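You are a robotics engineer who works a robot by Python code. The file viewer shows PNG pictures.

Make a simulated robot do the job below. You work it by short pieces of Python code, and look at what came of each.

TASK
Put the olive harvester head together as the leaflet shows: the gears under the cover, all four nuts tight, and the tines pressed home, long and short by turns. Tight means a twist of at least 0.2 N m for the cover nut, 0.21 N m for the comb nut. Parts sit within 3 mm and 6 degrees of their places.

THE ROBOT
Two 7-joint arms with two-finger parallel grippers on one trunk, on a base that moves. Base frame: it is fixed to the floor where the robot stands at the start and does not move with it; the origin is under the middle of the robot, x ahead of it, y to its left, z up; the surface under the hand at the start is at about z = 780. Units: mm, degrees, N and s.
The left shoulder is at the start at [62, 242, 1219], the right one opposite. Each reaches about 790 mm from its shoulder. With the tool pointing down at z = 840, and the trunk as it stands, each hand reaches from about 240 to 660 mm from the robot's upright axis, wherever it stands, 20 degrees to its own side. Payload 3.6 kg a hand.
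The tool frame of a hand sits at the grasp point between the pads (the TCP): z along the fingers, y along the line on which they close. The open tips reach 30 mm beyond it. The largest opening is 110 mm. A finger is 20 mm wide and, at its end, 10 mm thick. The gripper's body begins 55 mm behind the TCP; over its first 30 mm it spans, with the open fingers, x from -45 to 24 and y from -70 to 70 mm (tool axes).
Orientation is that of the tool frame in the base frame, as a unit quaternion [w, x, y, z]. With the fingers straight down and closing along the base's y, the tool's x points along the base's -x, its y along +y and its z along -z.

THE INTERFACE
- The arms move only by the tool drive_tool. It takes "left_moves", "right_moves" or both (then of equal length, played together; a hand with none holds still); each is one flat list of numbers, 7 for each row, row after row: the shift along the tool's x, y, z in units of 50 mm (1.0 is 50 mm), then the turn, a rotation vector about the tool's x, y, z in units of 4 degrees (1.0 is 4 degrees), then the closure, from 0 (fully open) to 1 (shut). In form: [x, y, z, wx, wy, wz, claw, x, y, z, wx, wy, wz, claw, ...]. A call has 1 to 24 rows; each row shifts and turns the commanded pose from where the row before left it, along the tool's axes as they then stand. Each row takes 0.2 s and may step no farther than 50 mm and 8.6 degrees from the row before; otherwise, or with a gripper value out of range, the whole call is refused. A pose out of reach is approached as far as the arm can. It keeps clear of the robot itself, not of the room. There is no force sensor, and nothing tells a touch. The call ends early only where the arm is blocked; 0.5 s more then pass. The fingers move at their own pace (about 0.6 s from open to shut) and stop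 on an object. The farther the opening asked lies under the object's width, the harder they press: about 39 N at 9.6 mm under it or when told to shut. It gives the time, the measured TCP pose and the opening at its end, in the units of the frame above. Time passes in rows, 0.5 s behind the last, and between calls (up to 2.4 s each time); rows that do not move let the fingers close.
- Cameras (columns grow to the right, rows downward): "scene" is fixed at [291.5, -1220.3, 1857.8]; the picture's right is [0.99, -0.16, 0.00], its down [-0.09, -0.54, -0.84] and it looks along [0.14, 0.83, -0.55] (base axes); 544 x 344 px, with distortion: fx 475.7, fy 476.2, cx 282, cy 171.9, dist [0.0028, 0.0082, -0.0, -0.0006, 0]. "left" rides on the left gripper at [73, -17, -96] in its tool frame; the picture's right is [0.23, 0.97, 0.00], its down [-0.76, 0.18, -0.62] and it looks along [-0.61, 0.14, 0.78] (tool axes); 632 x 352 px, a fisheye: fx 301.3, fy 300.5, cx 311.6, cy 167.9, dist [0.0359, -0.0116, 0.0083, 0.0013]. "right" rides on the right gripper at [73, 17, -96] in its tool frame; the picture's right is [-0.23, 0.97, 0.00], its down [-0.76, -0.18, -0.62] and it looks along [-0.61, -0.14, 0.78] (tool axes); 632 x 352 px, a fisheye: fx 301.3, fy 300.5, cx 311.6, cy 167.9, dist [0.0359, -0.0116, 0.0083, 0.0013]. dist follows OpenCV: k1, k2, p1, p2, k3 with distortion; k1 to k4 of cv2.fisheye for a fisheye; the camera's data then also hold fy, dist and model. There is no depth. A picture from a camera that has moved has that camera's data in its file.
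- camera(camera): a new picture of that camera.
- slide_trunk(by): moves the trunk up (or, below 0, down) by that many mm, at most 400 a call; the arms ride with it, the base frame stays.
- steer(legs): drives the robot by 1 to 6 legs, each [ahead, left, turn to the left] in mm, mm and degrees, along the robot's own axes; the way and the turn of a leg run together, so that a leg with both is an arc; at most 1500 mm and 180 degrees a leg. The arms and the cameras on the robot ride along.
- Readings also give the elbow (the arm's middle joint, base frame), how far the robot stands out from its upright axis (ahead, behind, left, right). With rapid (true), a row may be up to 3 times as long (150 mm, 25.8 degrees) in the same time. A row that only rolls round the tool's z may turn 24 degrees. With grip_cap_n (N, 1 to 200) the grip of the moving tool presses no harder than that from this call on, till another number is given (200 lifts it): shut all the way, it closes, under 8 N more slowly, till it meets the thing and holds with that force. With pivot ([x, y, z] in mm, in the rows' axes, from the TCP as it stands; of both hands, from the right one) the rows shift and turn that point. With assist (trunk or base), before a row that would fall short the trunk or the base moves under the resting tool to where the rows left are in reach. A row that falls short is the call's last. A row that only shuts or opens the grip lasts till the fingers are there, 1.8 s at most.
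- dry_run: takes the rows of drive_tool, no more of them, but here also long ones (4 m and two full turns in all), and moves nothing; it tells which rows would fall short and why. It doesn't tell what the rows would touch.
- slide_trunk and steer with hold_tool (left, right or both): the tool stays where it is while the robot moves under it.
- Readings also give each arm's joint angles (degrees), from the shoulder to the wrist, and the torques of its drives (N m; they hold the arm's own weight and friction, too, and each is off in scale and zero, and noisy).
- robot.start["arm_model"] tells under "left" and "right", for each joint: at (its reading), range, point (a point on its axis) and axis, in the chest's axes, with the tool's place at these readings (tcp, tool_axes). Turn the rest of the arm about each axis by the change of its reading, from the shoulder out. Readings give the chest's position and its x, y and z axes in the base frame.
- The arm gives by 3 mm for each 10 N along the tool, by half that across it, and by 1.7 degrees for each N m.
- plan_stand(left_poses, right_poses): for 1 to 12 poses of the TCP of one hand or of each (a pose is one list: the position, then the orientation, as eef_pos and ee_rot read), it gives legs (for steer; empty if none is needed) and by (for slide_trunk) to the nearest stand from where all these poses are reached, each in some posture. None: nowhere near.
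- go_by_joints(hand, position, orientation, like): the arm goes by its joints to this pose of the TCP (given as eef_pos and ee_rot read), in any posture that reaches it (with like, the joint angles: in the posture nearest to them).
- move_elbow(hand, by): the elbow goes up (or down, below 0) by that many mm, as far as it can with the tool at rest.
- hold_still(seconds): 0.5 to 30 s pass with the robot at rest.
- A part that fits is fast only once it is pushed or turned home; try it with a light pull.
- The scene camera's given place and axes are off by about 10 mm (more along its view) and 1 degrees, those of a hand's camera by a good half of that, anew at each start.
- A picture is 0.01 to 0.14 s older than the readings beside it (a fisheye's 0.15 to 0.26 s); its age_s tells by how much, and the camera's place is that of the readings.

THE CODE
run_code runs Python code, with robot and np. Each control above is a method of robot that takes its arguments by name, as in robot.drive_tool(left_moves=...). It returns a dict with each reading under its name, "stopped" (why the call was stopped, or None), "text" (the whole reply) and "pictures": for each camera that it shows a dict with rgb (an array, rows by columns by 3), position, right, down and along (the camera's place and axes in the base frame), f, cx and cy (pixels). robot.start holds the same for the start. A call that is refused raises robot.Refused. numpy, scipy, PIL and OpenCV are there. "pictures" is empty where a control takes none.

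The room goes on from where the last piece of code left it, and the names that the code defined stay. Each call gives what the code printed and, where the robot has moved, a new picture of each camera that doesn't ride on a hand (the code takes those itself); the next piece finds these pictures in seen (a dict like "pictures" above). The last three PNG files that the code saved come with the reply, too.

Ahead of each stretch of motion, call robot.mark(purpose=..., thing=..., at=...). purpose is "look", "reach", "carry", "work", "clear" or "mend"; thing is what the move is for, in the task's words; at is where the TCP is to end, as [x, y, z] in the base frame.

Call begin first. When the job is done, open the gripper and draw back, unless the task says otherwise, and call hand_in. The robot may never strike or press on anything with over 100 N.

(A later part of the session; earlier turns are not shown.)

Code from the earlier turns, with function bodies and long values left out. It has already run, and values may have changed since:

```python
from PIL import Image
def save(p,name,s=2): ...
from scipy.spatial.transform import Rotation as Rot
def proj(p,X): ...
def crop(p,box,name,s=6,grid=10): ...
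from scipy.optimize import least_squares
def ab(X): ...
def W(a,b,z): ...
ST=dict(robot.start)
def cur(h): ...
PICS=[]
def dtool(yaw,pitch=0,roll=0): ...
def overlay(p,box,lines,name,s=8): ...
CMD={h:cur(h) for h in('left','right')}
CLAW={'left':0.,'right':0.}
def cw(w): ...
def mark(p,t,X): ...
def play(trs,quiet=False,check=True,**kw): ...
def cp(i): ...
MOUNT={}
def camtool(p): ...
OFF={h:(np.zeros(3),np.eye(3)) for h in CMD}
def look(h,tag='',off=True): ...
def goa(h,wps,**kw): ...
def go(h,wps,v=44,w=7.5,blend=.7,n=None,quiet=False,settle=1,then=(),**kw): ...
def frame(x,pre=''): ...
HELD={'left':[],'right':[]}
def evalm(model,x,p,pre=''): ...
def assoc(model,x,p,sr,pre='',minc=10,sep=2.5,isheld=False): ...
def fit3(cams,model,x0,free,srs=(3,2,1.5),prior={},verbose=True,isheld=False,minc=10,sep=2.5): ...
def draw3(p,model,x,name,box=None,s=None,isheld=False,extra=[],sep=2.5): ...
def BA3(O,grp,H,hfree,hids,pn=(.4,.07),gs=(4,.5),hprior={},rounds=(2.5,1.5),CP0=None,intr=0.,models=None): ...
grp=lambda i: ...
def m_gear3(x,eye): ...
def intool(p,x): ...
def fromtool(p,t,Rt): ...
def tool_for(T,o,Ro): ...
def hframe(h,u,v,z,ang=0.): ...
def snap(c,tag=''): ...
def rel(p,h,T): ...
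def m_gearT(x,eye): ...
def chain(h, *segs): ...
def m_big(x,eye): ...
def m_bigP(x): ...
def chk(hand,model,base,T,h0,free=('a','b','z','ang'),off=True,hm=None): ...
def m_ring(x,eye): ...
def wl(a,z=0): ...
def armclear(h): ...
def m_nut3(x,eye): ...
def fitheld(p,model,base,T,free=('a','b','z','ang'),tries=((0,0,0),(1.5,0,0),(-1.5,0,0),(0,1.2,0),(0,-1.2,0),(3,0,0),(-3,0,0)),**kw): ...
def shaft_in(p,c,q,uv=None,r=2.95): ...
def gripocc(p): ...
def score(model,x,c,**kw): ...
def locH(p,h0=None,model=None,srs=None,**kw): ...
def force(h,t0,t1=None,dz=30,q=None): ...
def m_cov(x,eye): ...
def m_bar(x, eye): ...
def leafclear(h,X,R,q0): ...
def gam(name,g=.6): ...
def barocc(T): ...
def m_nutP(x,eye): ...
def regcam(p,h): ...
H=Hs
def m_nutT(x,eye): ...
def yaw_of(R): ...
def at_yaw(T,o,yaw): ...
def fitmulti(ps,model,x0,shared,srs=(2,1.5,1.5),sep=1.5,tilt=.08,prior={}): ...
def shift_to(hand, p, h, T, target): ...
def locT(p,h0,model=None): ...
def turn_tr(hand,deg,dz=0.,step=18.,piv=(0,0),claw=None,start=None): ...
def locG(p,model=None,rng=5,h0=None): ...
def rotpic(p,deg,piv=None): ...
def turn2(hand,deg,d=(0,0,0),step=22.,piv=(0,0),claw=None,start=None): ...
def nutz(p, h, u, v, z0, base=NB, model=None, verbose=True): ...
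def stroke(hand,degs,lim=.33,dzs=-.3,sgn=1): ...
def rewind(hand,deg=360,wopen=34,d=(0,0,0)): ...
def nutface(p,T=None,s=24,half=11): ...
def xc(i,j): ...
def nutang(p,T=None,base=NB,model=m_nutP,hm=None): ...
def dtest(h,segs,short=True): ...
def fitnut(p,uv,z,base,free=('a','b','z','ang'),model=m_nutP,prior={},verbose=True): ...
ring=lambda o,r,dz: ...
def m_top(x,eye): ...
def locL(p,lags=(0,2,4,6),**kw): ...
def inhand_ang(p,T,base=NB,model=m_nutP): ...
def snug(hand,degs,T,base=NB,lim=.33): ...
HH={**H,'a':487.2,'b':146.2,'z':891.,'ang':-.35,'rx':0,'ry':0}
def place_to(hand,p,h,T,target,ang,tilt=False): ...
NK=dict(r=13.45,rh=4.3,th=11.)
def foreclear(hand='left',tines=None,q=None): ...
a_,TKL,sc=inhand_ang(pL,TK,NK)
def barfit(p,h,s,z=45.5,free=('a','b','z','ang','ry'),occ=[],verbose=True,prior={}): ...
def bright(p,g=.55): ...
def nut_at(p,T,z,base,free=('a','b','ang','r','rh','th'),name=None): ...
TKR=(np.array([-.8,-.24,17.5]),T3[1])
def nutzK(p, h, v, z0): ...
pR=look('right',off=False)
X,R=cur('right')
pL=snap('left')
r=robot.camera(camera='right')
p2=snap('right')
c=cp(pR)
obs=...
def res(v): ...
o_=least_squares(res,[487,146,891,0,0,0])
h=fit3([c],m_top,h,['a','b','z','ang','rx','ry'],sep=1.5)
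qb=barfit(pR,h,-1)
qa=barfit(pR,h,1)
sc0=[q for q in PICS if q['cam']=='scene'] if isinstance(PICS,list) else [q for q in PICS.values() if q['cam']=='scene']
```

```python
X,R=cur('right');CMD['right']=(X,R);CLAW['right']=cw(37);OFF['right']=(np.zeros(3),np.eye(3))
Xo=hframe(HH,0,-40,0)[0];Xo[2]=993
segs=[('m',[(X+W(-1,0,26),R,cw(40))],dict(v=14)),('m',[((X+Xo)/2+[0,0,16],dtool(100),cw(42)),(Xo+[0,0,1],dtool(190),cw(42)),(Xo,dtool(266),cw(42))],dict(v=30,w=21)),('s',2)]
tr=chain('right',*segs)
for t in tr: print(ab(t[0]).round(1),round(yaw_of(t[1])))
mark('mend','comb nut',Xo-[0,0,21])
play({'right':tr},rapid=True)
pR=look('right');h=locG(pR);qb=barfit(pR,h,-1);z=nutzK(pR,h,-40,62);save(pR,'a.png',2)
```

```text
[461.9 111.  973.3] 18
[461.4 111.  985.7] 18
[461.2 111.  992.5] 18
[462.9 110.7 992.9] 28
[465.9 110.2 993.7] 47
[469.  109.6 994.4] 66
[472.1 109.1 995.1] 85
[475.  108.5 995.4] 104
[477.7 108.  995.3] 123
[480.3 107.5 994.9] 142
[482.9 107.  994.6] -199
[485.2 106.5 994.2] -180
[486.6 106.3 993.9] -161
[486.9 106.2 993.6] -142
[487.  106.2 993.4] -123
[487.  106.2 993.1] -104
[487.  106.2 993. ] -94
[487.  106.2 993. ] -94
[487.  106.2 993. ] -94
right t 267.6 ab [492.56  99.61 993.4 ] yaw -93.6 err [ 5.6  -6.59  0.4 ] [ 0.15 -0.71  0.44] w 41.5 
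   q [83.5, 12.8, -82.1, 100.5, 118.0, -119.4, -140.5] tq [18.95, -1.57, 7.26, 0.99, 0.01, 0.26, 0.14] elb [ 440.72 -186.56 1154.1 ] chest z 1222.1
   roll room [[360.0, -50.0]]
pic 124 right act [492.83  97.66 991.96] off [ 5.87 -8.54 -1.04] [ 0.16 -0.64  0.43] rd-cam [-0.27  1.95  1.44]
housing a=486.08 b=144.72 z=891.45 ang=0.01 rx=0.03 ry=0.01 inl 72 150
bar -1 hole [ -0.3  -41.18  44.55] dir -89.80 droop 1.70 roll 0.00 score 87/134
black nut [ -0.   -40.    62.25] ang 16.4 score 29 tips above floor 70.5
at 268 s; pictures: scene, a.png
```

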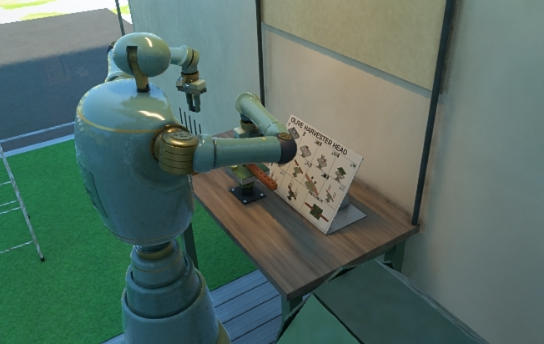

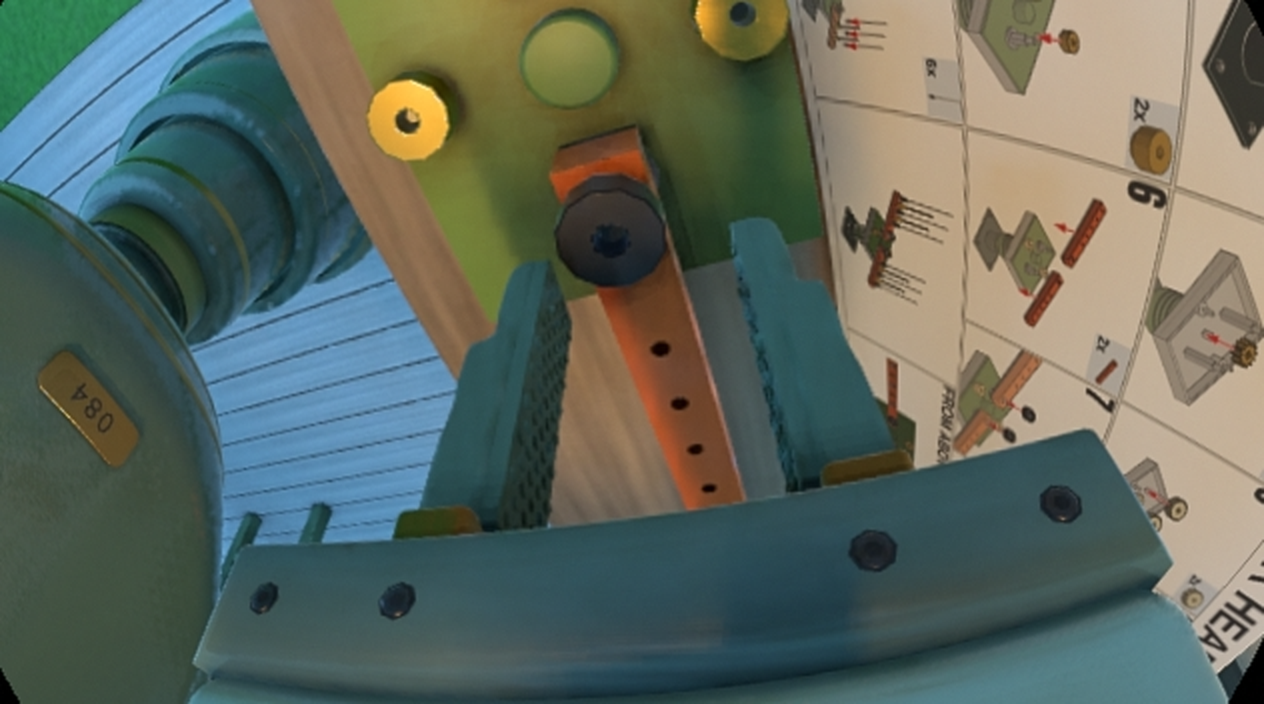

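```python
Xc,Rc=camtool(pR);Xr,Rr=cur('right');Rm=Rot.from_matrix([Rc,Rr]).mean().as_matrix()
CMD['right']=((Xc+Xr)/2,Rm);OFF['right']=(Xc-CMD['right'][0],np.eye(3))
o=hframe(h,0,-40,82.7)[0];Rw=dtool(286.4);Xg=o-Rw@np.array([-.3,-.24,0])
mark('work','comb nut',Xg)
goa('right',[(Xg+[0,0,14],dtool(282),cw(42)),(Xg,Rw,cw(40))],v=9,w=8,settle=1,blend=.4)
pR=look('right');h=locG(pR);z=nutzK(pR,h,-40,62);rel(pR,h,(np.array([0,0,20.]),TKR[1]));save(pR,'a.png',2)
```

```text
right t 269.0 ab [487.54 105.96 975.7 ] yaw -73.9 err [ 1.44 -0.04  0.85] [-0.1  -0.24 -0.29] w 40.5 
   q [79.1, 11.1, -80.3, 99.6, 115.8, -122.4, -158.8] tq [18.76, -1.42, 7.28, 1.46, 0.07, 0.11, 0.15] elb [ 432.12 -177.7  1129.4 ] chest z 1222.1
   roll room [[360.0, -30.0]]
pic 125 right act [488.33 105.75 974.57] off [ 2.23 -0.25 -0.28] [-0.19 -0.22 -0.18] rd-cam [-0.79  0.21  1.13]
housing a=488.50 b=145.75 z=889.94 ang=0.00 rx=0.00 ry=-0.04 inl 67 158
black nut [  0.  -40.   62.1] ang 17.8 score 27 tips above floor 54.6
part in housing [ -0.05 -40.06  64.64] ang -100.20 tilt [-0.18  0.2 ]
at 269 s; pictures: scene, a.png
```

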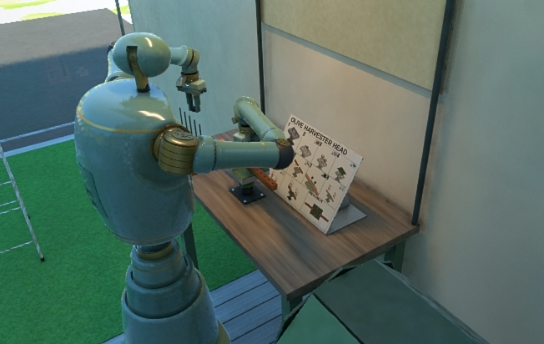

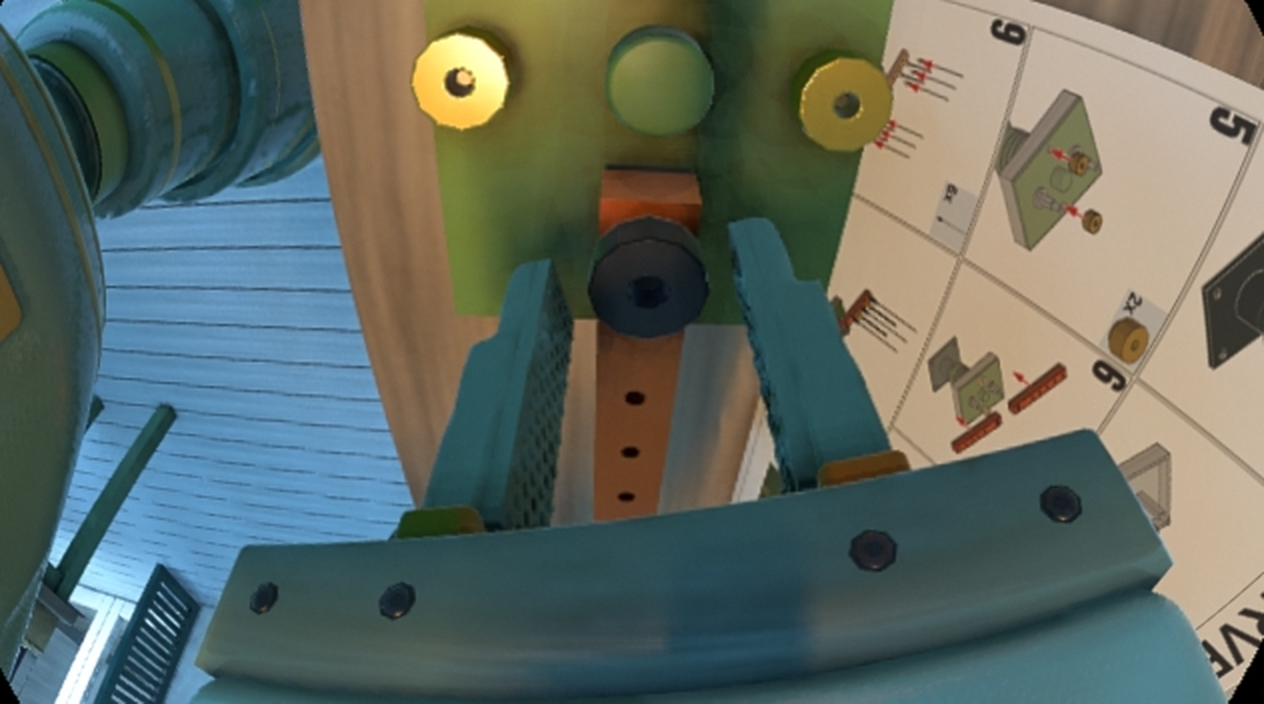

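```python
X,R=CMD['right'];play({'right':[(X-[0,0,1.2],R,CLAW['right']),(X-[0,0,1.2],R,1.0)]},quiet=True)
HELD['right']=[('c',np.array([0.,-.3]),15.2,20.,33.)]
print(ST['right_grip_width'],ST['right_joint torques'])
for k in range(2):
    done=stroke('right',[180],dzs=-.3)
    pR=look('right',off=False);pr,h=locL(pR);nutzK(pr,h,-40,61.5-.6*k);qb=barfit(pr,h,-1)
    if done:break
save(pR,'a.png',2)
```

```text
24.7 [18.64, -2.7, 7.76, 2.1, 0.13, 0.5, 0.16]
t 271.9 yaw 106 tq [0.02, -0.32, 0.1] lag -0.44 w 24.6 err [ 2.76  3.1  -0.3 ] j7 8.8 [[210.0, -210.0]]
pic 126 right act [487.84 108.19 972.91] off [ 1.74  2.19 -0.29] [ 0.23  0.01 -0.49] rd-cam [ 1.02  0.91 -0.01]
lag 2 housing a=489.47 b=147.36 z=891.54 ang=-1.84 rx=0.02 ry=-0.96 inl 73 112
black nut [  0.41 -39.99  61.26] ang 20.2 score 14 tips above floor 51.4
bar -1 hole [  1.17 -39.64  46.34] dir -90.13 droop 2.18 roll 0.00 score 25/40
t 274.3 yaw -74 tq [0.14, 0.36, 0.23] lag -0.34 w 24.2 err [ 1.5  -0.4  -0.35] j7 168.3 [[30.0, -360.0]]
pic 127 right act [488.63 105.31 972.38] off [ 2.53 -0.69 -0.37] [ 0.02 -0.16 -0.44] rd-cam [-1.03  0.29  0.02]
lag 0 housing a=488.83 b=145.59 z=891.44 ang=-0.57 rx=0.31 ry=0.00 inl 73 137
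black nut [ -0.   -40.01  60.24] ang 13.9 score 21 tips above floor 50.9
bar -1 hole [  0.26 -40.04  44.77] dir -90.57 droop -0.32 roll 0.00 score 36/49
at 274 s; pictures: scene, a.png
```

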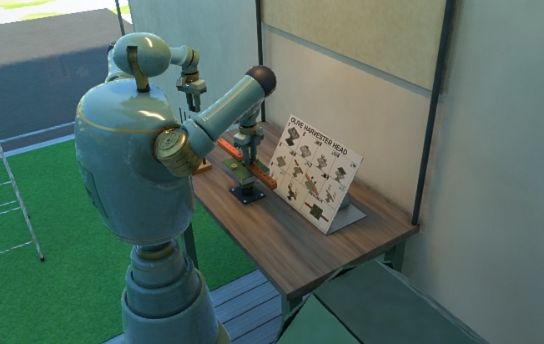

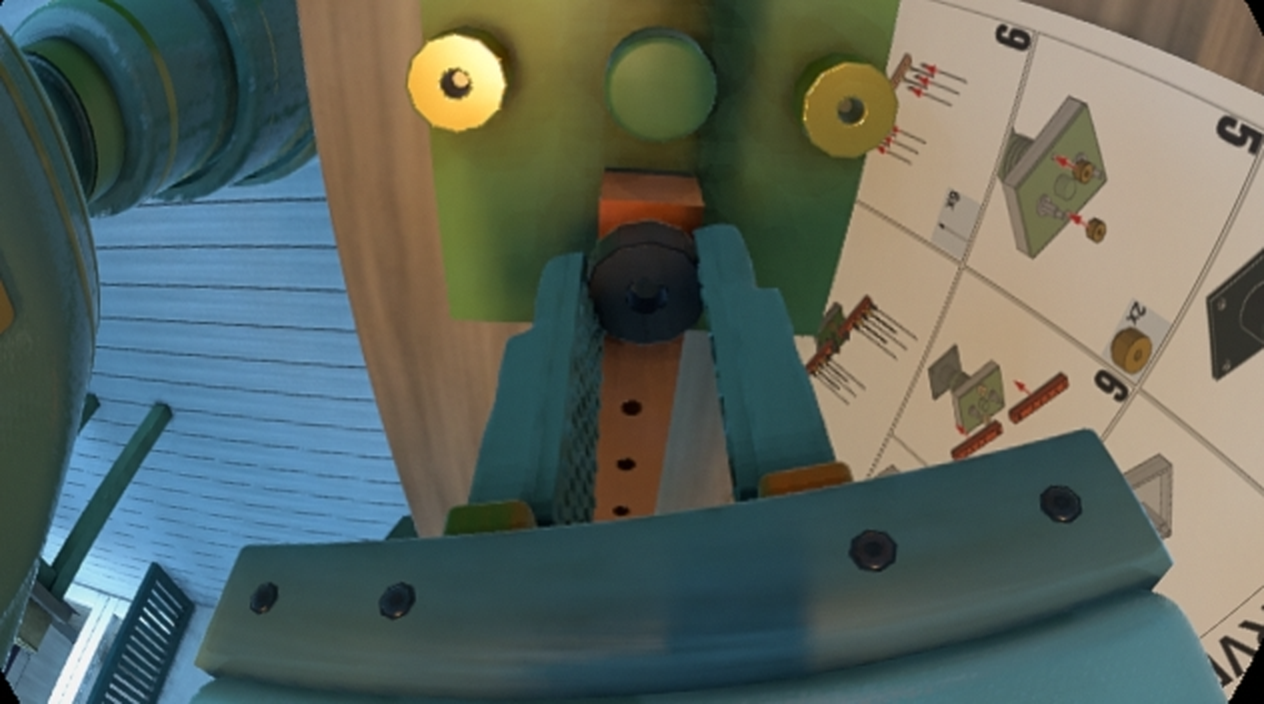

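```python
def rewind2(hand,deg,wopen=38,up=2.5,d=(0,0,0)):
    X,R=CMD[hand];X1=X+[0,0,up];tr=[(X+[0,0,up*.5],R,cw(wopen))]+turn2(hand,-deg,(d[0],d[1],0),claw=cw(wopen),step=23.5,start=(X1,R))
    Xe=tr[-1][0]+[0,0,d[2]-up];tr[-1]=((tr[-1][0]+Xe)/2,tr[-1][1],tr[-1][2]);tr+=[(Xe,tr[-1][1],cw(wopen)),(Xe,tr[-1][1],1.0)]
    r=play({hand:tr},rapid=True,quiet=True);print('regripped t',ST['t'],'w',ST[hand+'_grip_width'],'tq7',ST[hand+'_joint torques'][6],'err',ab(cur(hand)[0]-CMD[hand][0]))
mark('work','comb nut',CMD['right'][0])
rewind2('right',210,d=(.8,.3,.5))
for dg in(60,45,40,35):
    stroke('right',[dg],dzs=0)
    pR=look('right',off=False);pr,h=locL(pR);nutzK(pr,h,-40,60.2);qb=barfit(pr,h,-1)
    if ST['right_joint torques'][6]>.45 or abs(qb['ang']-h['ang']+90)>2.5:break
save(pR,'a.png',2)
```

```text
regripped t 277.1 w 25.6 tq7 0.21 err [0.54 2.34 0.15]
t 278.3 yaw 76 tq [-0.05, 0.18, 0.34] lag -0.03 w 25.6 err [0.28 2.24 0.05] j7 36.9 [[180.0, -240.0]]
pic 128 right act [486.56 106.87 972.77] off [-0.34  0.57 -0.47] [-0.2  -0.18 -0.03] rd-cam [0.62 1.67 0.53]
lag 2 housing a=490.78 b=148.54 z=891.06 ang=-4.65 rx=0.01 ry=-0.01 inl 73 101
black nut [ -0.   -40.    59.88] ang 5.2 score 17 tips above floor 51.7
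bar -1 hole [  0.28 -40.14  44.54] dir -90.99 droop -1.12 roll 0.00 score 22/41
t 279.2 yaw 31 tq [0.3, 0.12, 0.56] lag 0.41 w 25.6 err [ 0.06  2.23 -0.05] j7 77.7 [[130.0, -270.0]]
pic 129 right act [487.52 106.75 972.  ] off [ 0.62  0.45 -1.24] [ 0.01 -0.32  0.48] rd-cam [-0.57  1.78  1.2 ]
lag 2 housing a=490.44 b=147.60 z=890.19 ang=-1.60 rx=0.00 ry=-0.02 inl 96 179
black nut [  0.   -40.    60.38] ang 29.9 score 14 tips above floor 51.8
bar -1 hole [  0.63 -40.1   44.78] dir -90.73 droop -0.11 roll 0.00 score 85/147
at 279 s; pictures: scene, a.png
```

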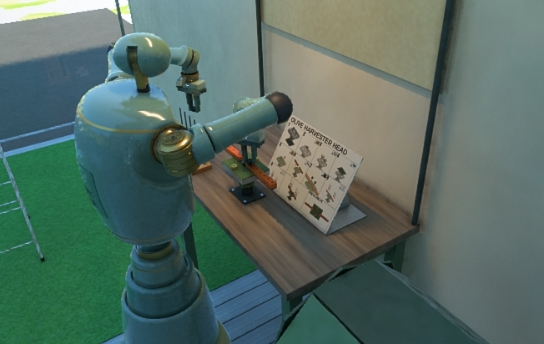

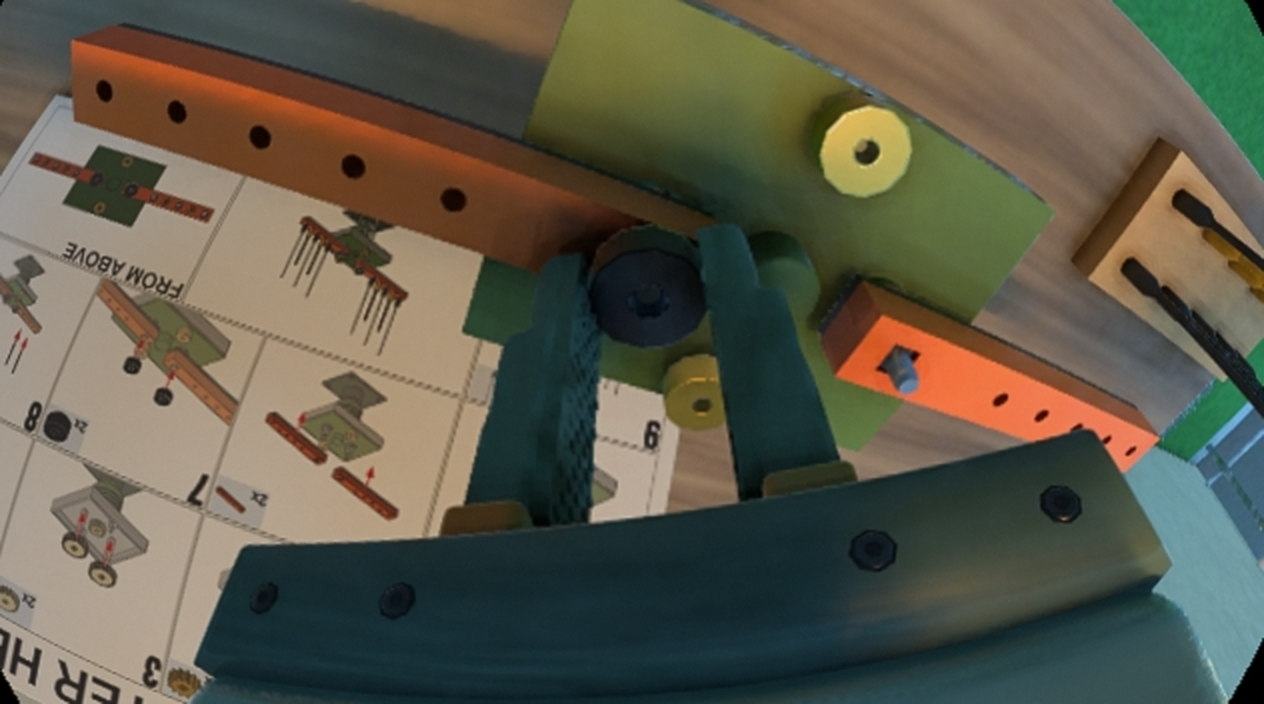

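```python
def aim(Pc,phi,th):
    d=W(np.cos(np.radians(phi)),np.sin(np.radians(phi)),0);t=np.radians(th);z=np.sin(t)*d-[0,0,np.cos(t)];x=-np.cos(t)*d-[0,0,np.sin(t)]
    R=np.c_[x,np.cross(z,x),z];return W(*Pc)-R@MOUNT['right'][0],R
X,R=CMD['right']
def fakecam(X,R,cam='right'):
    t,Rm=MOUNT[cam];q=dict(pR);q['position']=X+R@t;q['right'],q['down'],q['along']=(R@Rm).T;return q
for Pc,phi,th in[((365,-270,1000),62,38),((365,-270,1000),62,30),((380,-290,1005),66,38),((350,-260,985),60,36)]:
    XP,RP=aim(Pc,phi,th)
    segR=[('g',cw(40)),('m',[(X+[0,0,45],R,cw(40)),(W(440,-30,1020),Rot.from_matrix([R,RP]).mean([.45,.55]).as_matrix(),cw(80)),(XP,RP,0.)],dict(v=44,w=8))]
    print(ab(XP),dtest('right',segR));print(proj(cp(fakecam(XP,RP)),np.array([hframe(HH,0,v,46)[0] for v in(-194,-142,-90,90,194)])).round().tolist())
oL=hframe(HH,0,40,76)[0];XfL,RfL=at_yaw((np.array([-.1,.6,18.]),None),oL,128);print(ab(XfL))
segL=[('s',4),('m',[(W(470,260,1035),dtool(100)),(XfL+[0,0,8],dtool(124)),(XfL,RfL)],dict(v=44,w=8.3)),('s',2)]
print(dtest('left',segL),len(chain('left',*segL)))
```

```text
[ 434.76 -175.    969.29] ok
[[359.0, 170.0], [385.0, 176.0], [403.0, 180.0], [441.0, 189.0], [453.0, 192.0]]
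[ 432.22 -179.78  953.36] ok
[[367.0, 212.0], [392.0, 218.0], [410.0, 222.0], [448.0, 231.0], [461.0, 234.0]]
[ 442.97 -190.37  974.29] ok
[[363.0, 166.0], [384.0, 173.0], [399.0, 179.0], [430.0, 190.0], [440.0, 193.0]]
[ 422.47 -168.49  950.24] ok
[[353.0, 199.0], [382.0, 202.0], [403.0, 204.0], [445.0, 208.0], [459.0, 209.0]]
[487.98 186.49 985.  ]
at [ 470.  258. 1032.] yaw 100: row 14, 15, 16, 17, 18 (row 14: joint 3, 7 at its end (1 is at the shoulder); short by 19.0 mm and 7.0 degrees; the last p 20
at 279 s; pictures: scene
```

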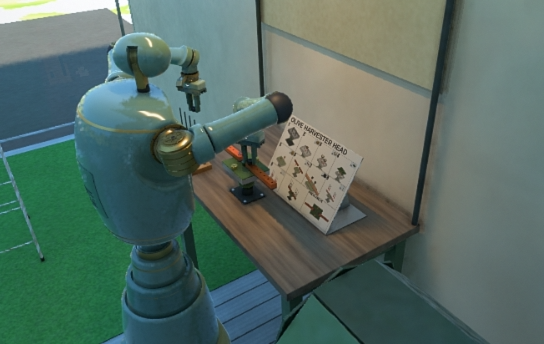

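```python
XP,RP=aim((362,-272,1000),70,40);print(ab(XP))
X,R=CMD['right'];OFF['right']=(np.zeros(3),np.eye(3))
segR=[('g',cw(40)),('m',[(X+[0,0,40],R,cw(40)),(W(450,-10,1025),Rot.from_matrix([R,RP]).mean([.5,.5]).as_matrix(),cw(80)),(XP,RP,0.)],dict(v=44,w=8))]
trR=chain('right',*segR)
for yw in(80,70,60):
    XfL,RfL=at_yaw((np.array([-.1,.6,18.]),None),oL,yw)
    segL=[('s',5),('m',[(W(470,260,1030),dtool(yw-15)),(XfL+[0,0,10],dtool(yw-2)),(XfL,RfL)],dict(v=44,w=8.3)),('s',2)]
    print(yw,dtest('left',segL))
XfL,RfL=at_yaw((np.array([-.1,.6,18.]),None),oL,70)
segL=[('s',5),('m',[(W(470,260,1030),dtool(55)),(XfL+[0,0,10],dtool(68)),(XfL,RfL)],dict(v=44,w=8.3)),('s',2)]
trL=chain('left',*segL)
for i in range(max(len(trR),len(trL))):
    a=trR[min(i,len(trR)-1)];b=trL[min(i,len(trL)-1)];print(i,ab(a[0]).round(),'tips',ab(a[0]+30*a[1][:,2]).round(),round(a[2],2),'|',ab(b[0]).round(),round(yaw_of(b[1])))
```

```text
[ 418.21 -167.28  973.38]
80 at [ 478.  229. 1014.] yaw 71: row 12, 13, 14 (row 12: the arm would meet the other arm; short by 12.0 mm and 2.0 degrees; the last pose is in reach with
70 at [485. 200. 997.] yaw 67: row 12, 13 (row 12: the arm would meet the other arm; short by 35.0 mm and 6.0 degrees; the last pose is in reach with the
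60 at [485. 200. 997.] yaw 57: row 12, 13 (row 12: the arm would meet the other arm; short by 16.0 mm and 3.0 degrees; the last pose is in reach with the
0 [487. 106. 973.] tips [487. 106. 943.] 0.64 | [ 425.  425. 1085.] 25
1 [486. 102. 990.] tips [486. 103. 960.] 0.62 | [ 425.  425. 1085.] 25
2 [ 481.   87. 1011.] tips [482.  88. 981.] 0.57 | [ 425.  425. 1085.] 25
3 [ 472.   59. 1018.] tips [474.  63. 988.] 0.49 | [ 425.  425. 1085.] 25
4 [ 462.   29. 1021.] tips [466.  35. 992.] 0.4 | [ 425.  425. 1085.] 25
5 [ 453.   -2. 1021.] tips [458.   6. 993.] 0.31 | [ 430.  405. 1078.] 29
6 [ 445.  -37. 1015.] tips [451. -26. 988.] 0.23 | [ 440.  370. 1067.] 35
7 [ 437.  -73. 1004.] tips [443. -60. 978.] 0.16 | [ 450.  335. 1055.] 41
8 [ 430. -110.  992.] tips [436. -95. 967.] 0.1 | [ 459.  299. 1043.] 48
9 [ 422. -147.  980.] tips [ 429. -130.  956.] 0.04 | [ 469.  264. 1030.] 54
10 [ 418. -167.  973.] tips [ 425. -149.  950.] 0.0 | [ 477.  230. 1015.] 60
11 [ 418. -167.  973.] tips [ 425. -149.  950.] 0.0 | [485. 200. 997.] 67
12 [ 418. -167.  973.] tips [ 425. -149.  950.] 0.0 | [488. 186. 985.] 70
13 [ 418. -167.  973.] tips [ 425. -149.  950.] 0.0 | [488. 186. 985.] 70
14 [ 418. -167.  973.] tips [ 425. -149.  950.] 0.0 | [488. 186. 985.] 70
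at 279 s; pictures: scene
```

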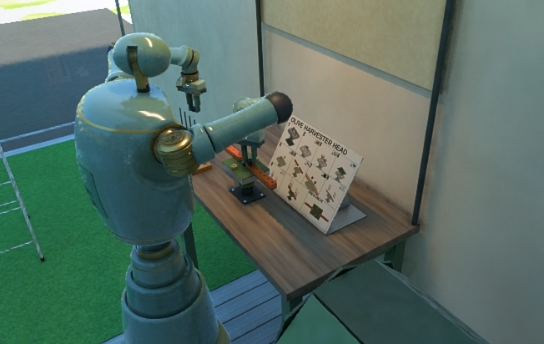

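```python
mark('carry','comb nut',XfL-[0,0,11])
OFF['left']=(np.zeros(3),np.eye(3))
play({'right':trR,'left':trL});HELD['right']=[]
pL=look('left');save(pL,'a.png',2);pR=look('right');save(pR,'b.png',2);foreclear()
```

```text
right t 282.8 ab [ 420.3  -163.85  972.9 ] yaw 69.5 err [ 2.09  3.43 -0.48] [ 0.02 -0.07 -0.55] w 109.7 
   q [94.5, 89.2, -110.9, 132.9, 110.4, -44.8, -27.4] tq [8.75, 0.04, 6.3, 1.37, 0.19, 0.44, 0.14] elb [ 163.22 -453.3  1208.9 ] chest z 1222.4
   roll room [[200.0, -140.0]]
left t 282.8 ab [488.13 185.15 981.7 ] yaw 69.9 err [ 0.16 -0.75 -3.3 ] [-0.09  0.21 -0.13] w 23.8 
   q [117.6, 21.5, -123.3, 112.3, 119.8, -70.5, 172.3] tq [13.85, 0.35, 6.26, -1.57, 0.07, -0.21, -0.19] elb [ 427.93  428.74 1312.7 ] chest z 1222.4
   roll room [[360.0, -20.0]]
pic 130 left act [487.94 185.89 982.14] off [-0.03 -0.01 -2.86] [-0.04  0.03 -0.1 ] rd-cam [ 0.19 -0.74 -0.44]
pic 131 right act [ 420.83 -163.96  971.86] off [ 2.63  3.32 -1.52] [ 0.08 -0.23 -0.45] rd-cam [-0.54  0.12  1.04]
elbow [ 429.17  430.05 1312.01] wrist [ 488.58  183.46 1172.57] axis to tine tips [291. 365. 388. 410. 434. 281. 305. 330. 354. 379.]
at 283 s; pictures: scene, a.png, b.png
```

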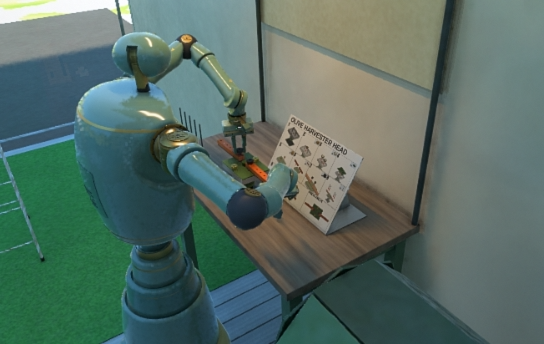

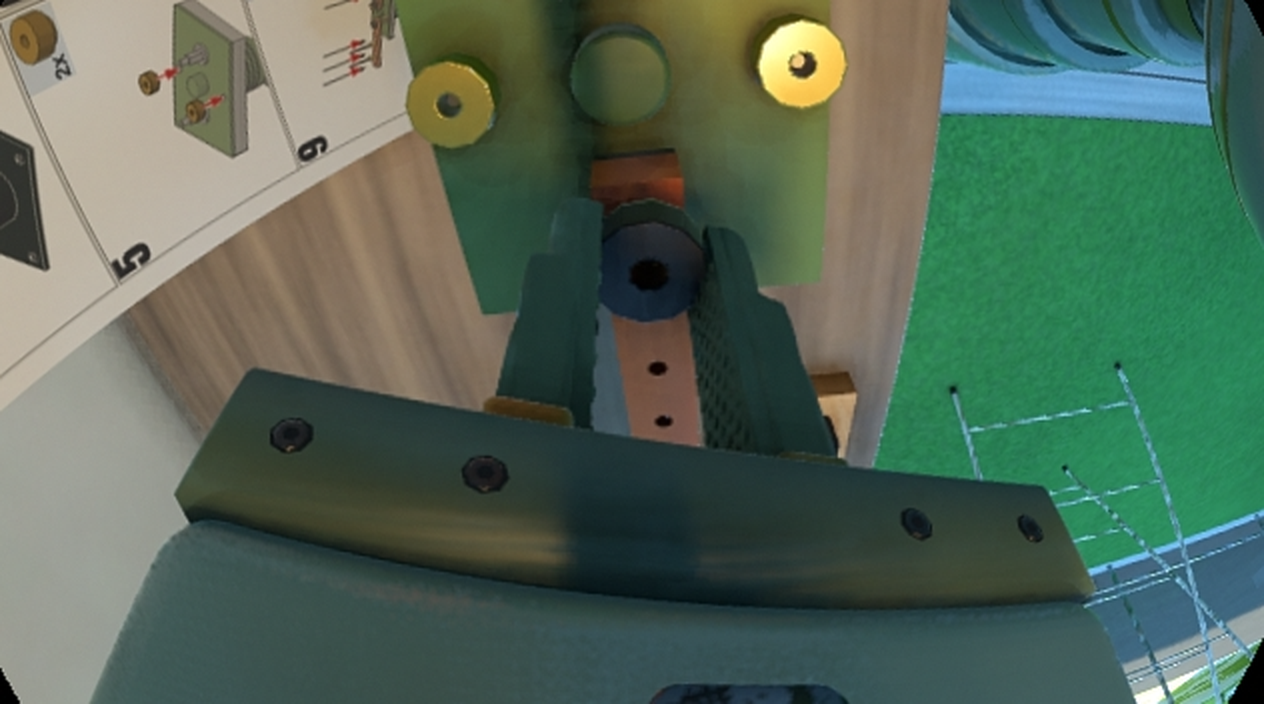

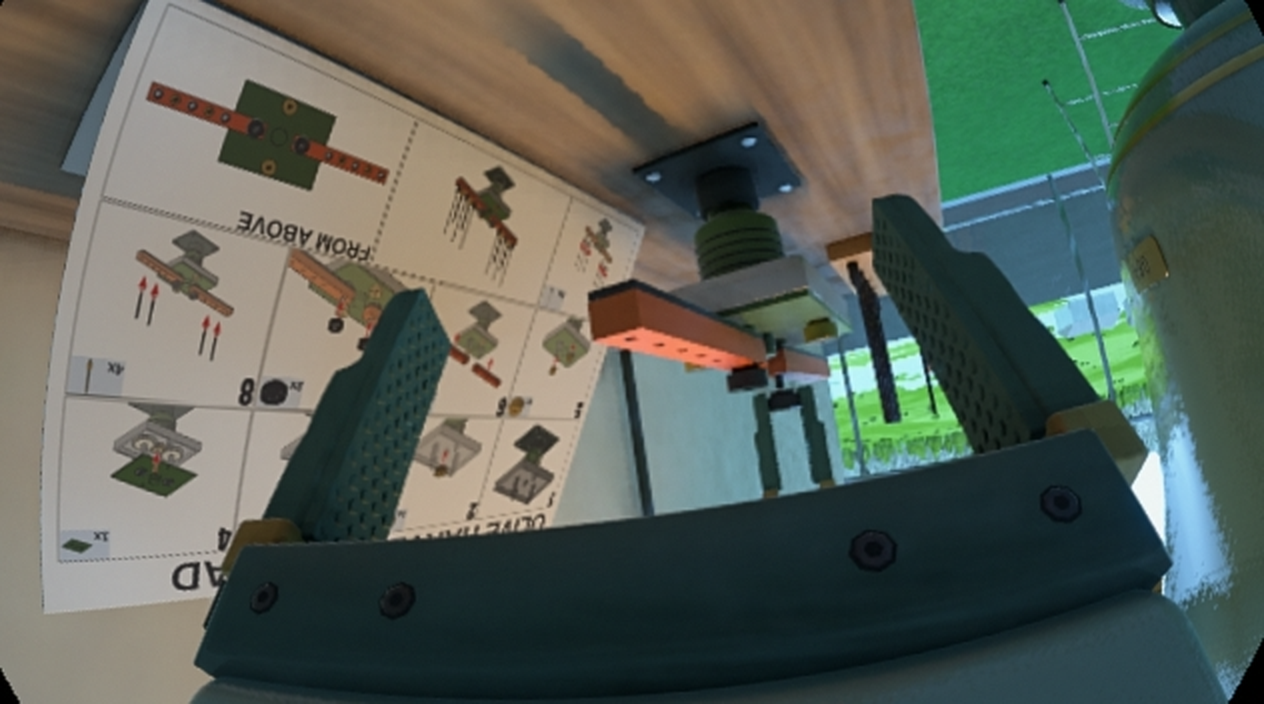

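```python
def side(p,box,name,s=12,lines=[]):
    overlay(cp(p),box,lines,name,s);Image.open(name).rotate(180).save(name)
side(pR,(350,150,425,225),'a.png',14)
h=locG(pL);qa=barfit(pL,h,1)
T3=nut_at(pL,TKL,17.5,NK,name='b.png');rel(pL,h,T3)
print('tips above floor %.1f'%(camtool(pL)[0][2]-30-h['z']))
```

```text
housing a=488.79 b=149.91 z=891.62 ang=-0.42 rx=-0.09 ry=-0.04 inl 80 137
bar 1 hole [-0.25 40.76 45.46] dir 90.16 droop 2.09 roll 0.00 score 24/33
in tool [ 0.05  0.51 17.5 ] {'r': 13.23, 'rh': 4.15, 'th': 10.55} score 28
part in housing [-1.57 35.97 73.08] ang 63.14 tilt [ 0.08 -0.04]
tips above floor 60.5
at 283 s; pictures: a.png, b.png
```

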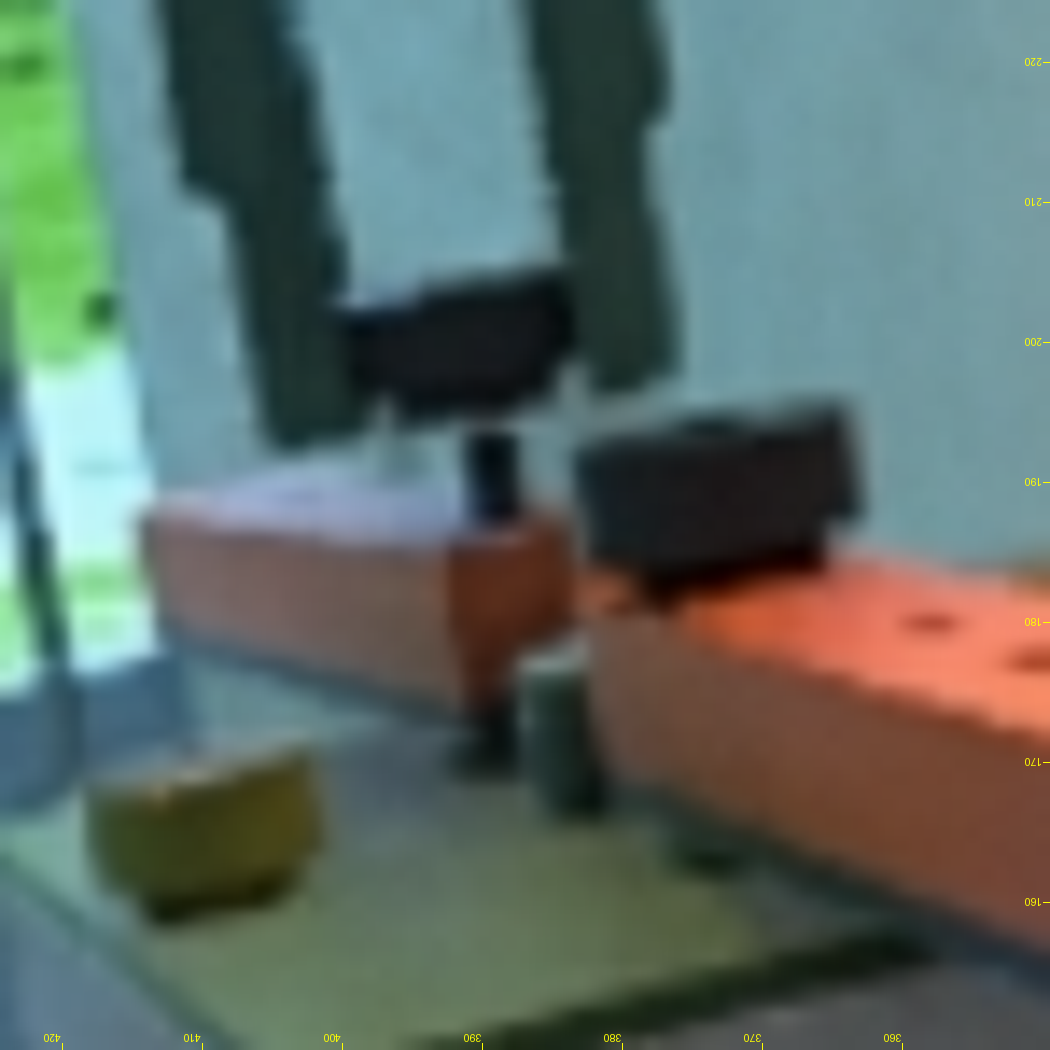

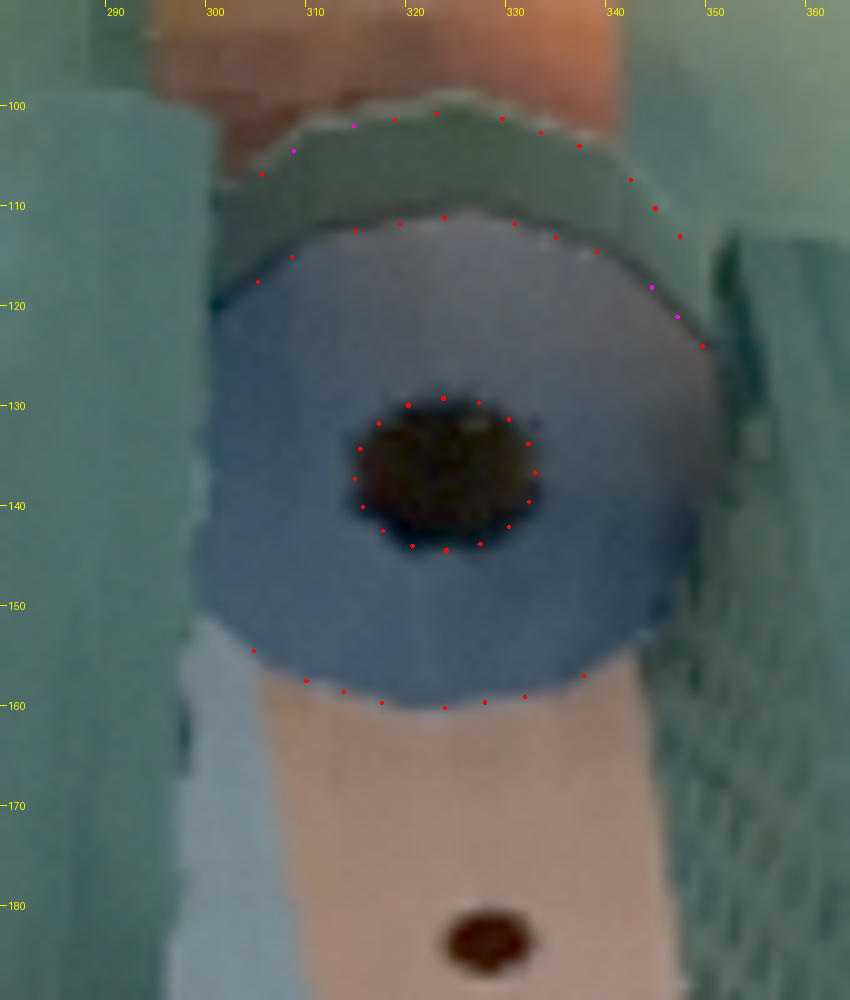

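```python
TKL=(np.array([.1,.55,17.5]),T3[1])
Xt,Rt_=shift_to('left',pL,h,TKL,(0,40,73.3))
go('left',[(Xt,Rt_)],n=2,settle=1)
pL=look('left');h=locG(pL);rel(pL,h,TKL);t0L=np.array(ST['left_joint torques'])
pR=snap('right');side(pR,(370,175,415,220),'a.png',14)
```

```text
left t 283.4 ab [490.15 189.83 983.4 ] yaw 69.9 err [ 0.52 -0.12 -1.82] [-0.09  0.21 -0.13] w 23.8 
   q [117.6, 22.3, -123.5, 112.4, 119.7, -70.6, 171.6] tq [12.98, -0.26, 5.67, -1.04, -0.08, -0.1, -0.12] elb [ 426.98  433.9  1312.5 ] chest z 1222.4
   roll room [[360.0, -20.0]]
pic 132 left act [489.75 189.46 981.45] off [ 0.11 -0.49 -3.77] [ 0.05  0.08 -0.09] rd-cam [0.41 0.37 1.95]
housing a=488.71 b=149.98 z=889.88 ang=0.09 rx=1.14 ry=-0.03 inl 72 129
part in housing [ 0.56 41.07 73.26] ang 62.63 tilt [0.12 1.1 ]
at 283 s; pictures: scene, a.png
```

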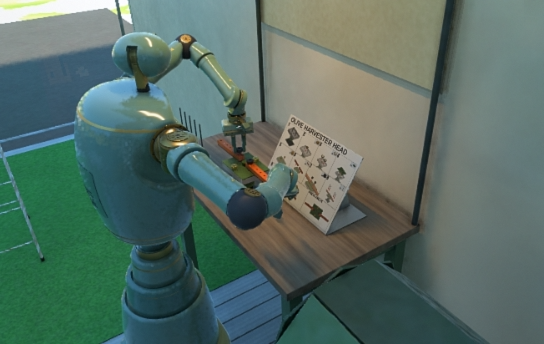

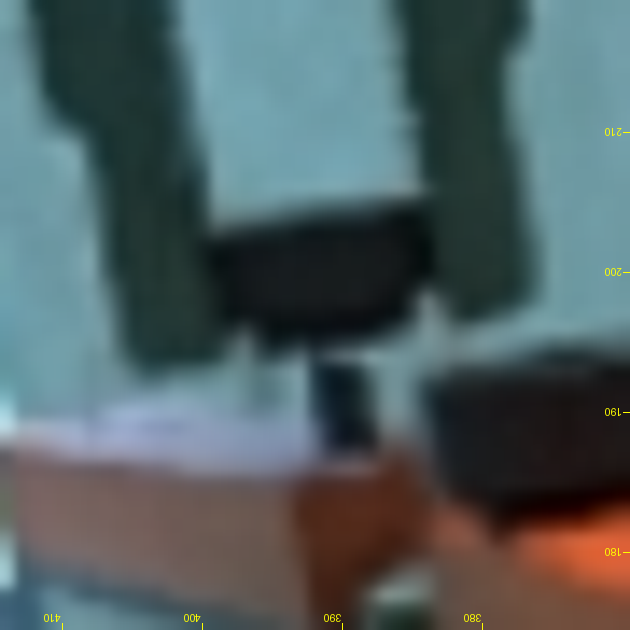

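```python
def lev(p,h):
    c=cp(p);best=None
    for dz in(-1,0,1):
        x={**h,'rx':0.,'ry':0.,'z':h['z']+dz};o0=hframe(h,0,0,22)[0];o1=hframe(x,0,0,22)[0];d=ab(o0-o1);x['a']+=d[0];x['b']+=d[1]
        x=fit3([c],m_top,x,['a','b','z','ang'],srs=(2,1.5),sep=1.5,verbose=False);s=score(m_top,x,c)
        if best is None or s[0]>best[0][0]:best=(s,x)
    x=best[1];print('level',' '.join(f'{k}={x[k]:.2f}' for k in('a','b','z','ang')),'inl',int(best[0][0]),int(best[0][1]));return x
h=lev(pL,h);rel(pL,h,TKL);qa=barfit(pL,h,1)
draw3(cp(pL),m_top,h,'a.png',box=(190,0,450,180),s=5)
```

```text
level a=488.30 b=149.50 z=891.03 ang=-0.42 inl 71 131
part in housing [ 0.58 40.08 72.92] ang 63.14 tilt [ 0.09 -0.04]
bar 1 hole [-0.29 40.72 44.9 ] dir 90.19 droop 1.50 roll 0.00 score 26/37
at 283 s; pictures: a.png
```

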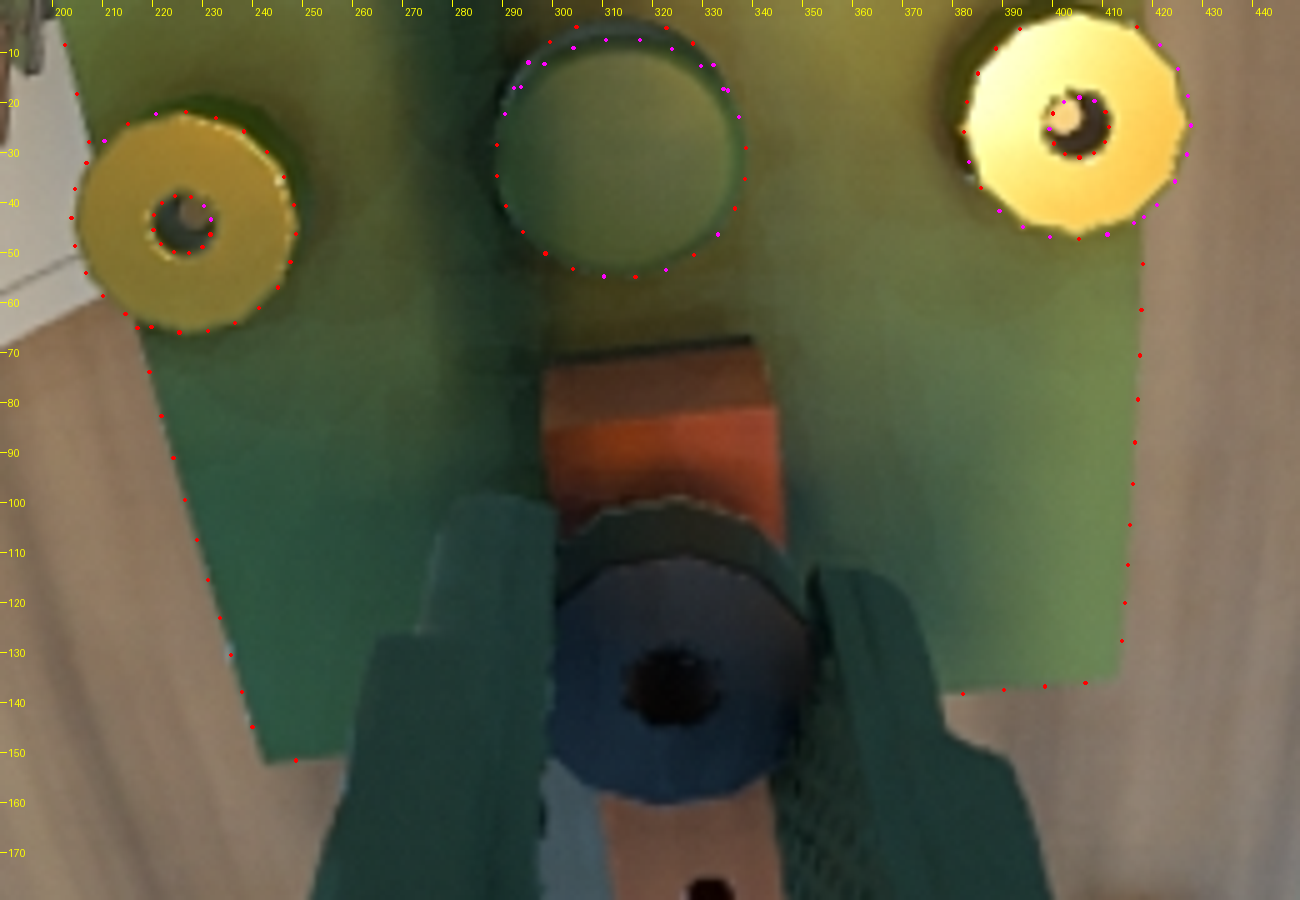

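```python
Xt,Rt_=shift_to('left',pL,h,TKL,(0,40,68.7))
go('left',[(Xt,Rt_)],n=3,settle=1)
force('left',t0L)
pL=look('left');h=lev(pL,locG(pL));rel(pL,h,TKL);
```

```text
left t 284.3 ab [487.86 190.1  979.3 ] yaw 69.9 err [-1.19  0.23 -1.7 ] [-0.19  0.17 -0.13] w 23.8 
   q [117.2, 22.4, -123.7, 112.6, 118.9, -70.2, 171.8] tq [12.83, 0.28, 5.24, -1.24, 0.0, -0.34, -0.15] elb [ 429.14  437.2  1307.  ] chest z 1222.4
   roll room [[360.0, -20.0]]
force on the world (a,b,z) [-0.5  1.4  0.4] resid [-0.15  0.27 -0.02 -0.35  0.02  0.   -0.03]
pic 134 left act [487.57 191.38 979.34] off [-1.48  1.5  -1.66] [-0.03  0.17 -0.17] rd-cam [ 0.29 -1.27 -0.04]
housing a=486.66 b=150.59 z=891.76 ang=-0.44 rx=-0.02 ry=0.03 inl 72 131
level a=486.66 b=150.60 z=891.75 ang=-0.44 inl 72 131
part in housing [-0.01 40.87 70.1 ] ang 63.08 tilt [0.18 0.04]
at 284 s; pictures: scene
```

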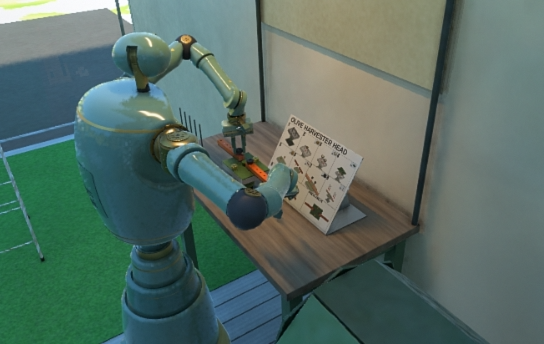

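```python
def strokeL(deg,d=(0,0,0),step=22.):
    tr=turn2('left',deg,d,step=step,piv=(0,.3));r=play({'left':tr},quiet=True,rapid=True)
    e=cur('left')[0]-CMD['left'][0];lag=np.degrees(Rot.from_matrix(cur('left')[1].T@CMD['left'][1]).as_rotvec())[2];tq=ST['left_joint torques']
    print('t',ST['t'],'yaw %.0f'%yaw_of(CMD['left'][1]),'tq',tq[4:],'net %.2f'%(-tq[6]-.15),'lag %.2f'%lag,'w',ST['left_grip_width'],'err',ab(e),'j7',ST['left_joint angles'][6],[r[k] for k in r if 'joints allow' in k and 'left' in k],'elb',ab(np.array(ST['left_elbow'])).round())
    return -tq[6]-.15
def checkL(z):
    global pL,pr,h,qa
    pL=look('left',off=False);pr,h=locL(pL);h=lev(pr,h);zz=nutzK(pr,h,40,z);qa=barfit(pr,h,1);return zz
mark('work','comb nut',CMD['left'][0]-[0,0,6])
strokeL(70,(0,-.7,-5.2),step=12);checkL(65.5)
save(pL,'a.png',2)
```

```text
t 286.1 yaw 0 tq [0.12, -0.83, -0.23] net 0.08 lag -0.37 w 23.8 err [ 0.85 -1.76 -2.1 ] j7 106.9 [[310.0, -90.0]] elb [ 431.  455. 1269.]
pic 135 left act [489.65 187.39 975.67] off [ 0.88 -1.59 -0.12] [-0.13 -0.09 -0.32] rd-cam [-0.03 -0.17 -1.97]
lag 0 housing a=487.65 b=147.81 z=893.12 ang=-2.48 rx=-0.03 ry=0.02 inl 81 146
level a=487.67 b=147.81 z=893.09 ang=-2.47 inl 82 146
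black nut [-0.   40.   63.69] ang 25.7 score 14 tips above floor 52.6
bar 1 hole [ 0.3  40.94 44.61] dir 90.19 droop 1.70 roll 0.00 score 102/151
at 286 s; pictures: scene, a.png
```

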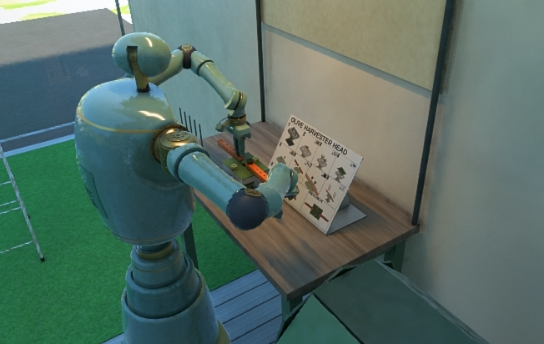

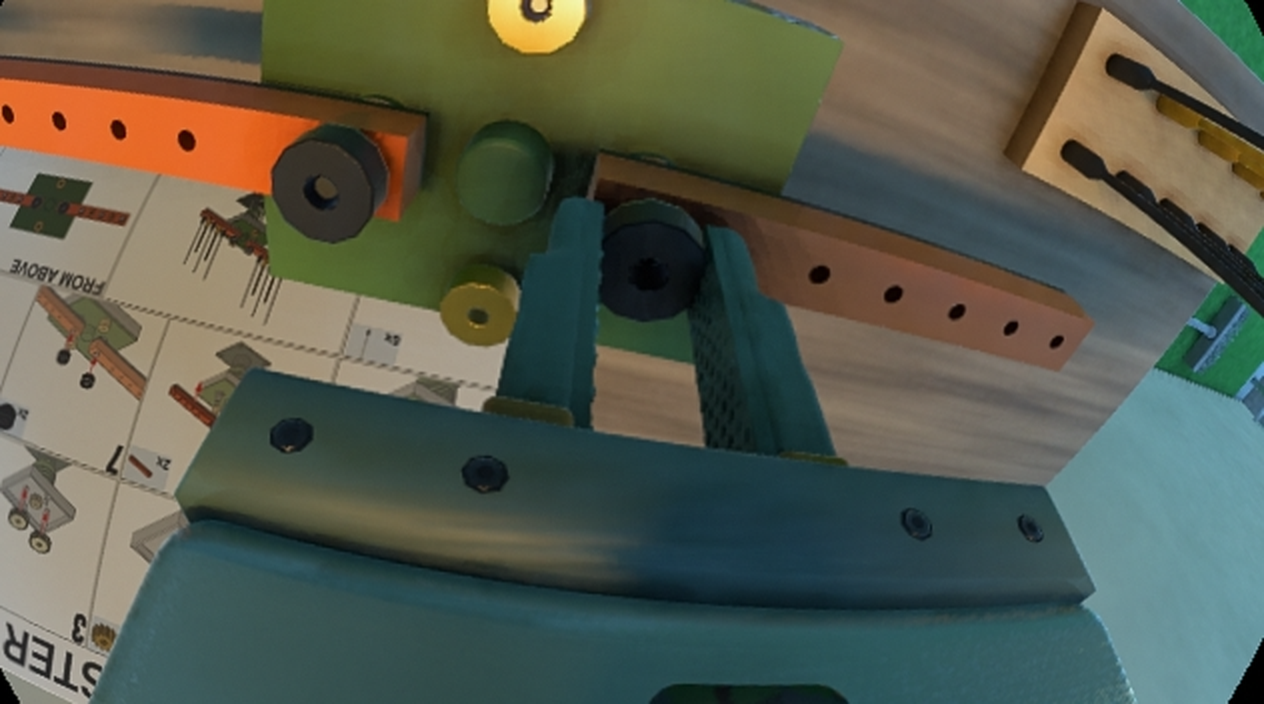

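```python
strokeL(290,(0,-.6,-1.9));checkL(63.8);save(pL,'a.png',2)
pR=snap('right');side(pR,(365,170,420,220),'b.png',14)
```

```text
t 289.2 yaw 70 tq [-0.13, -0.29, -0.16] net 0.01 lag -0.13 w 23.8 err [ 0.28  0.42 -1.  ] j7 -166.0 [[20.0, -360.0]] elb [ 411.  464. 1122.]
pic 136 left act [488.68 189.71 973.74] off [-0.37  1.13 -0.16] [ 0.16 -0.19 -0.17] rd-cam [ 0.65 -0.71 -0.84]
lag 2 housing a=487.60 b=149.81 z=891.48 ang=-1.06 rx=0.62 ry=0.01 inl 68 137
level a=487.48 b=149.44 z=891.94 ang=-1.12 inl 66 138
black nut [ 0.   40.   65.03] ang 4.3 score 15 tips above floor 51.8
bar 1 hole [-0.23 41.1  45.47] dir 89.66 droop 1.98 roll 0.00 score 23/32
at 289 s; pictures: scene, a.png, b.png
```

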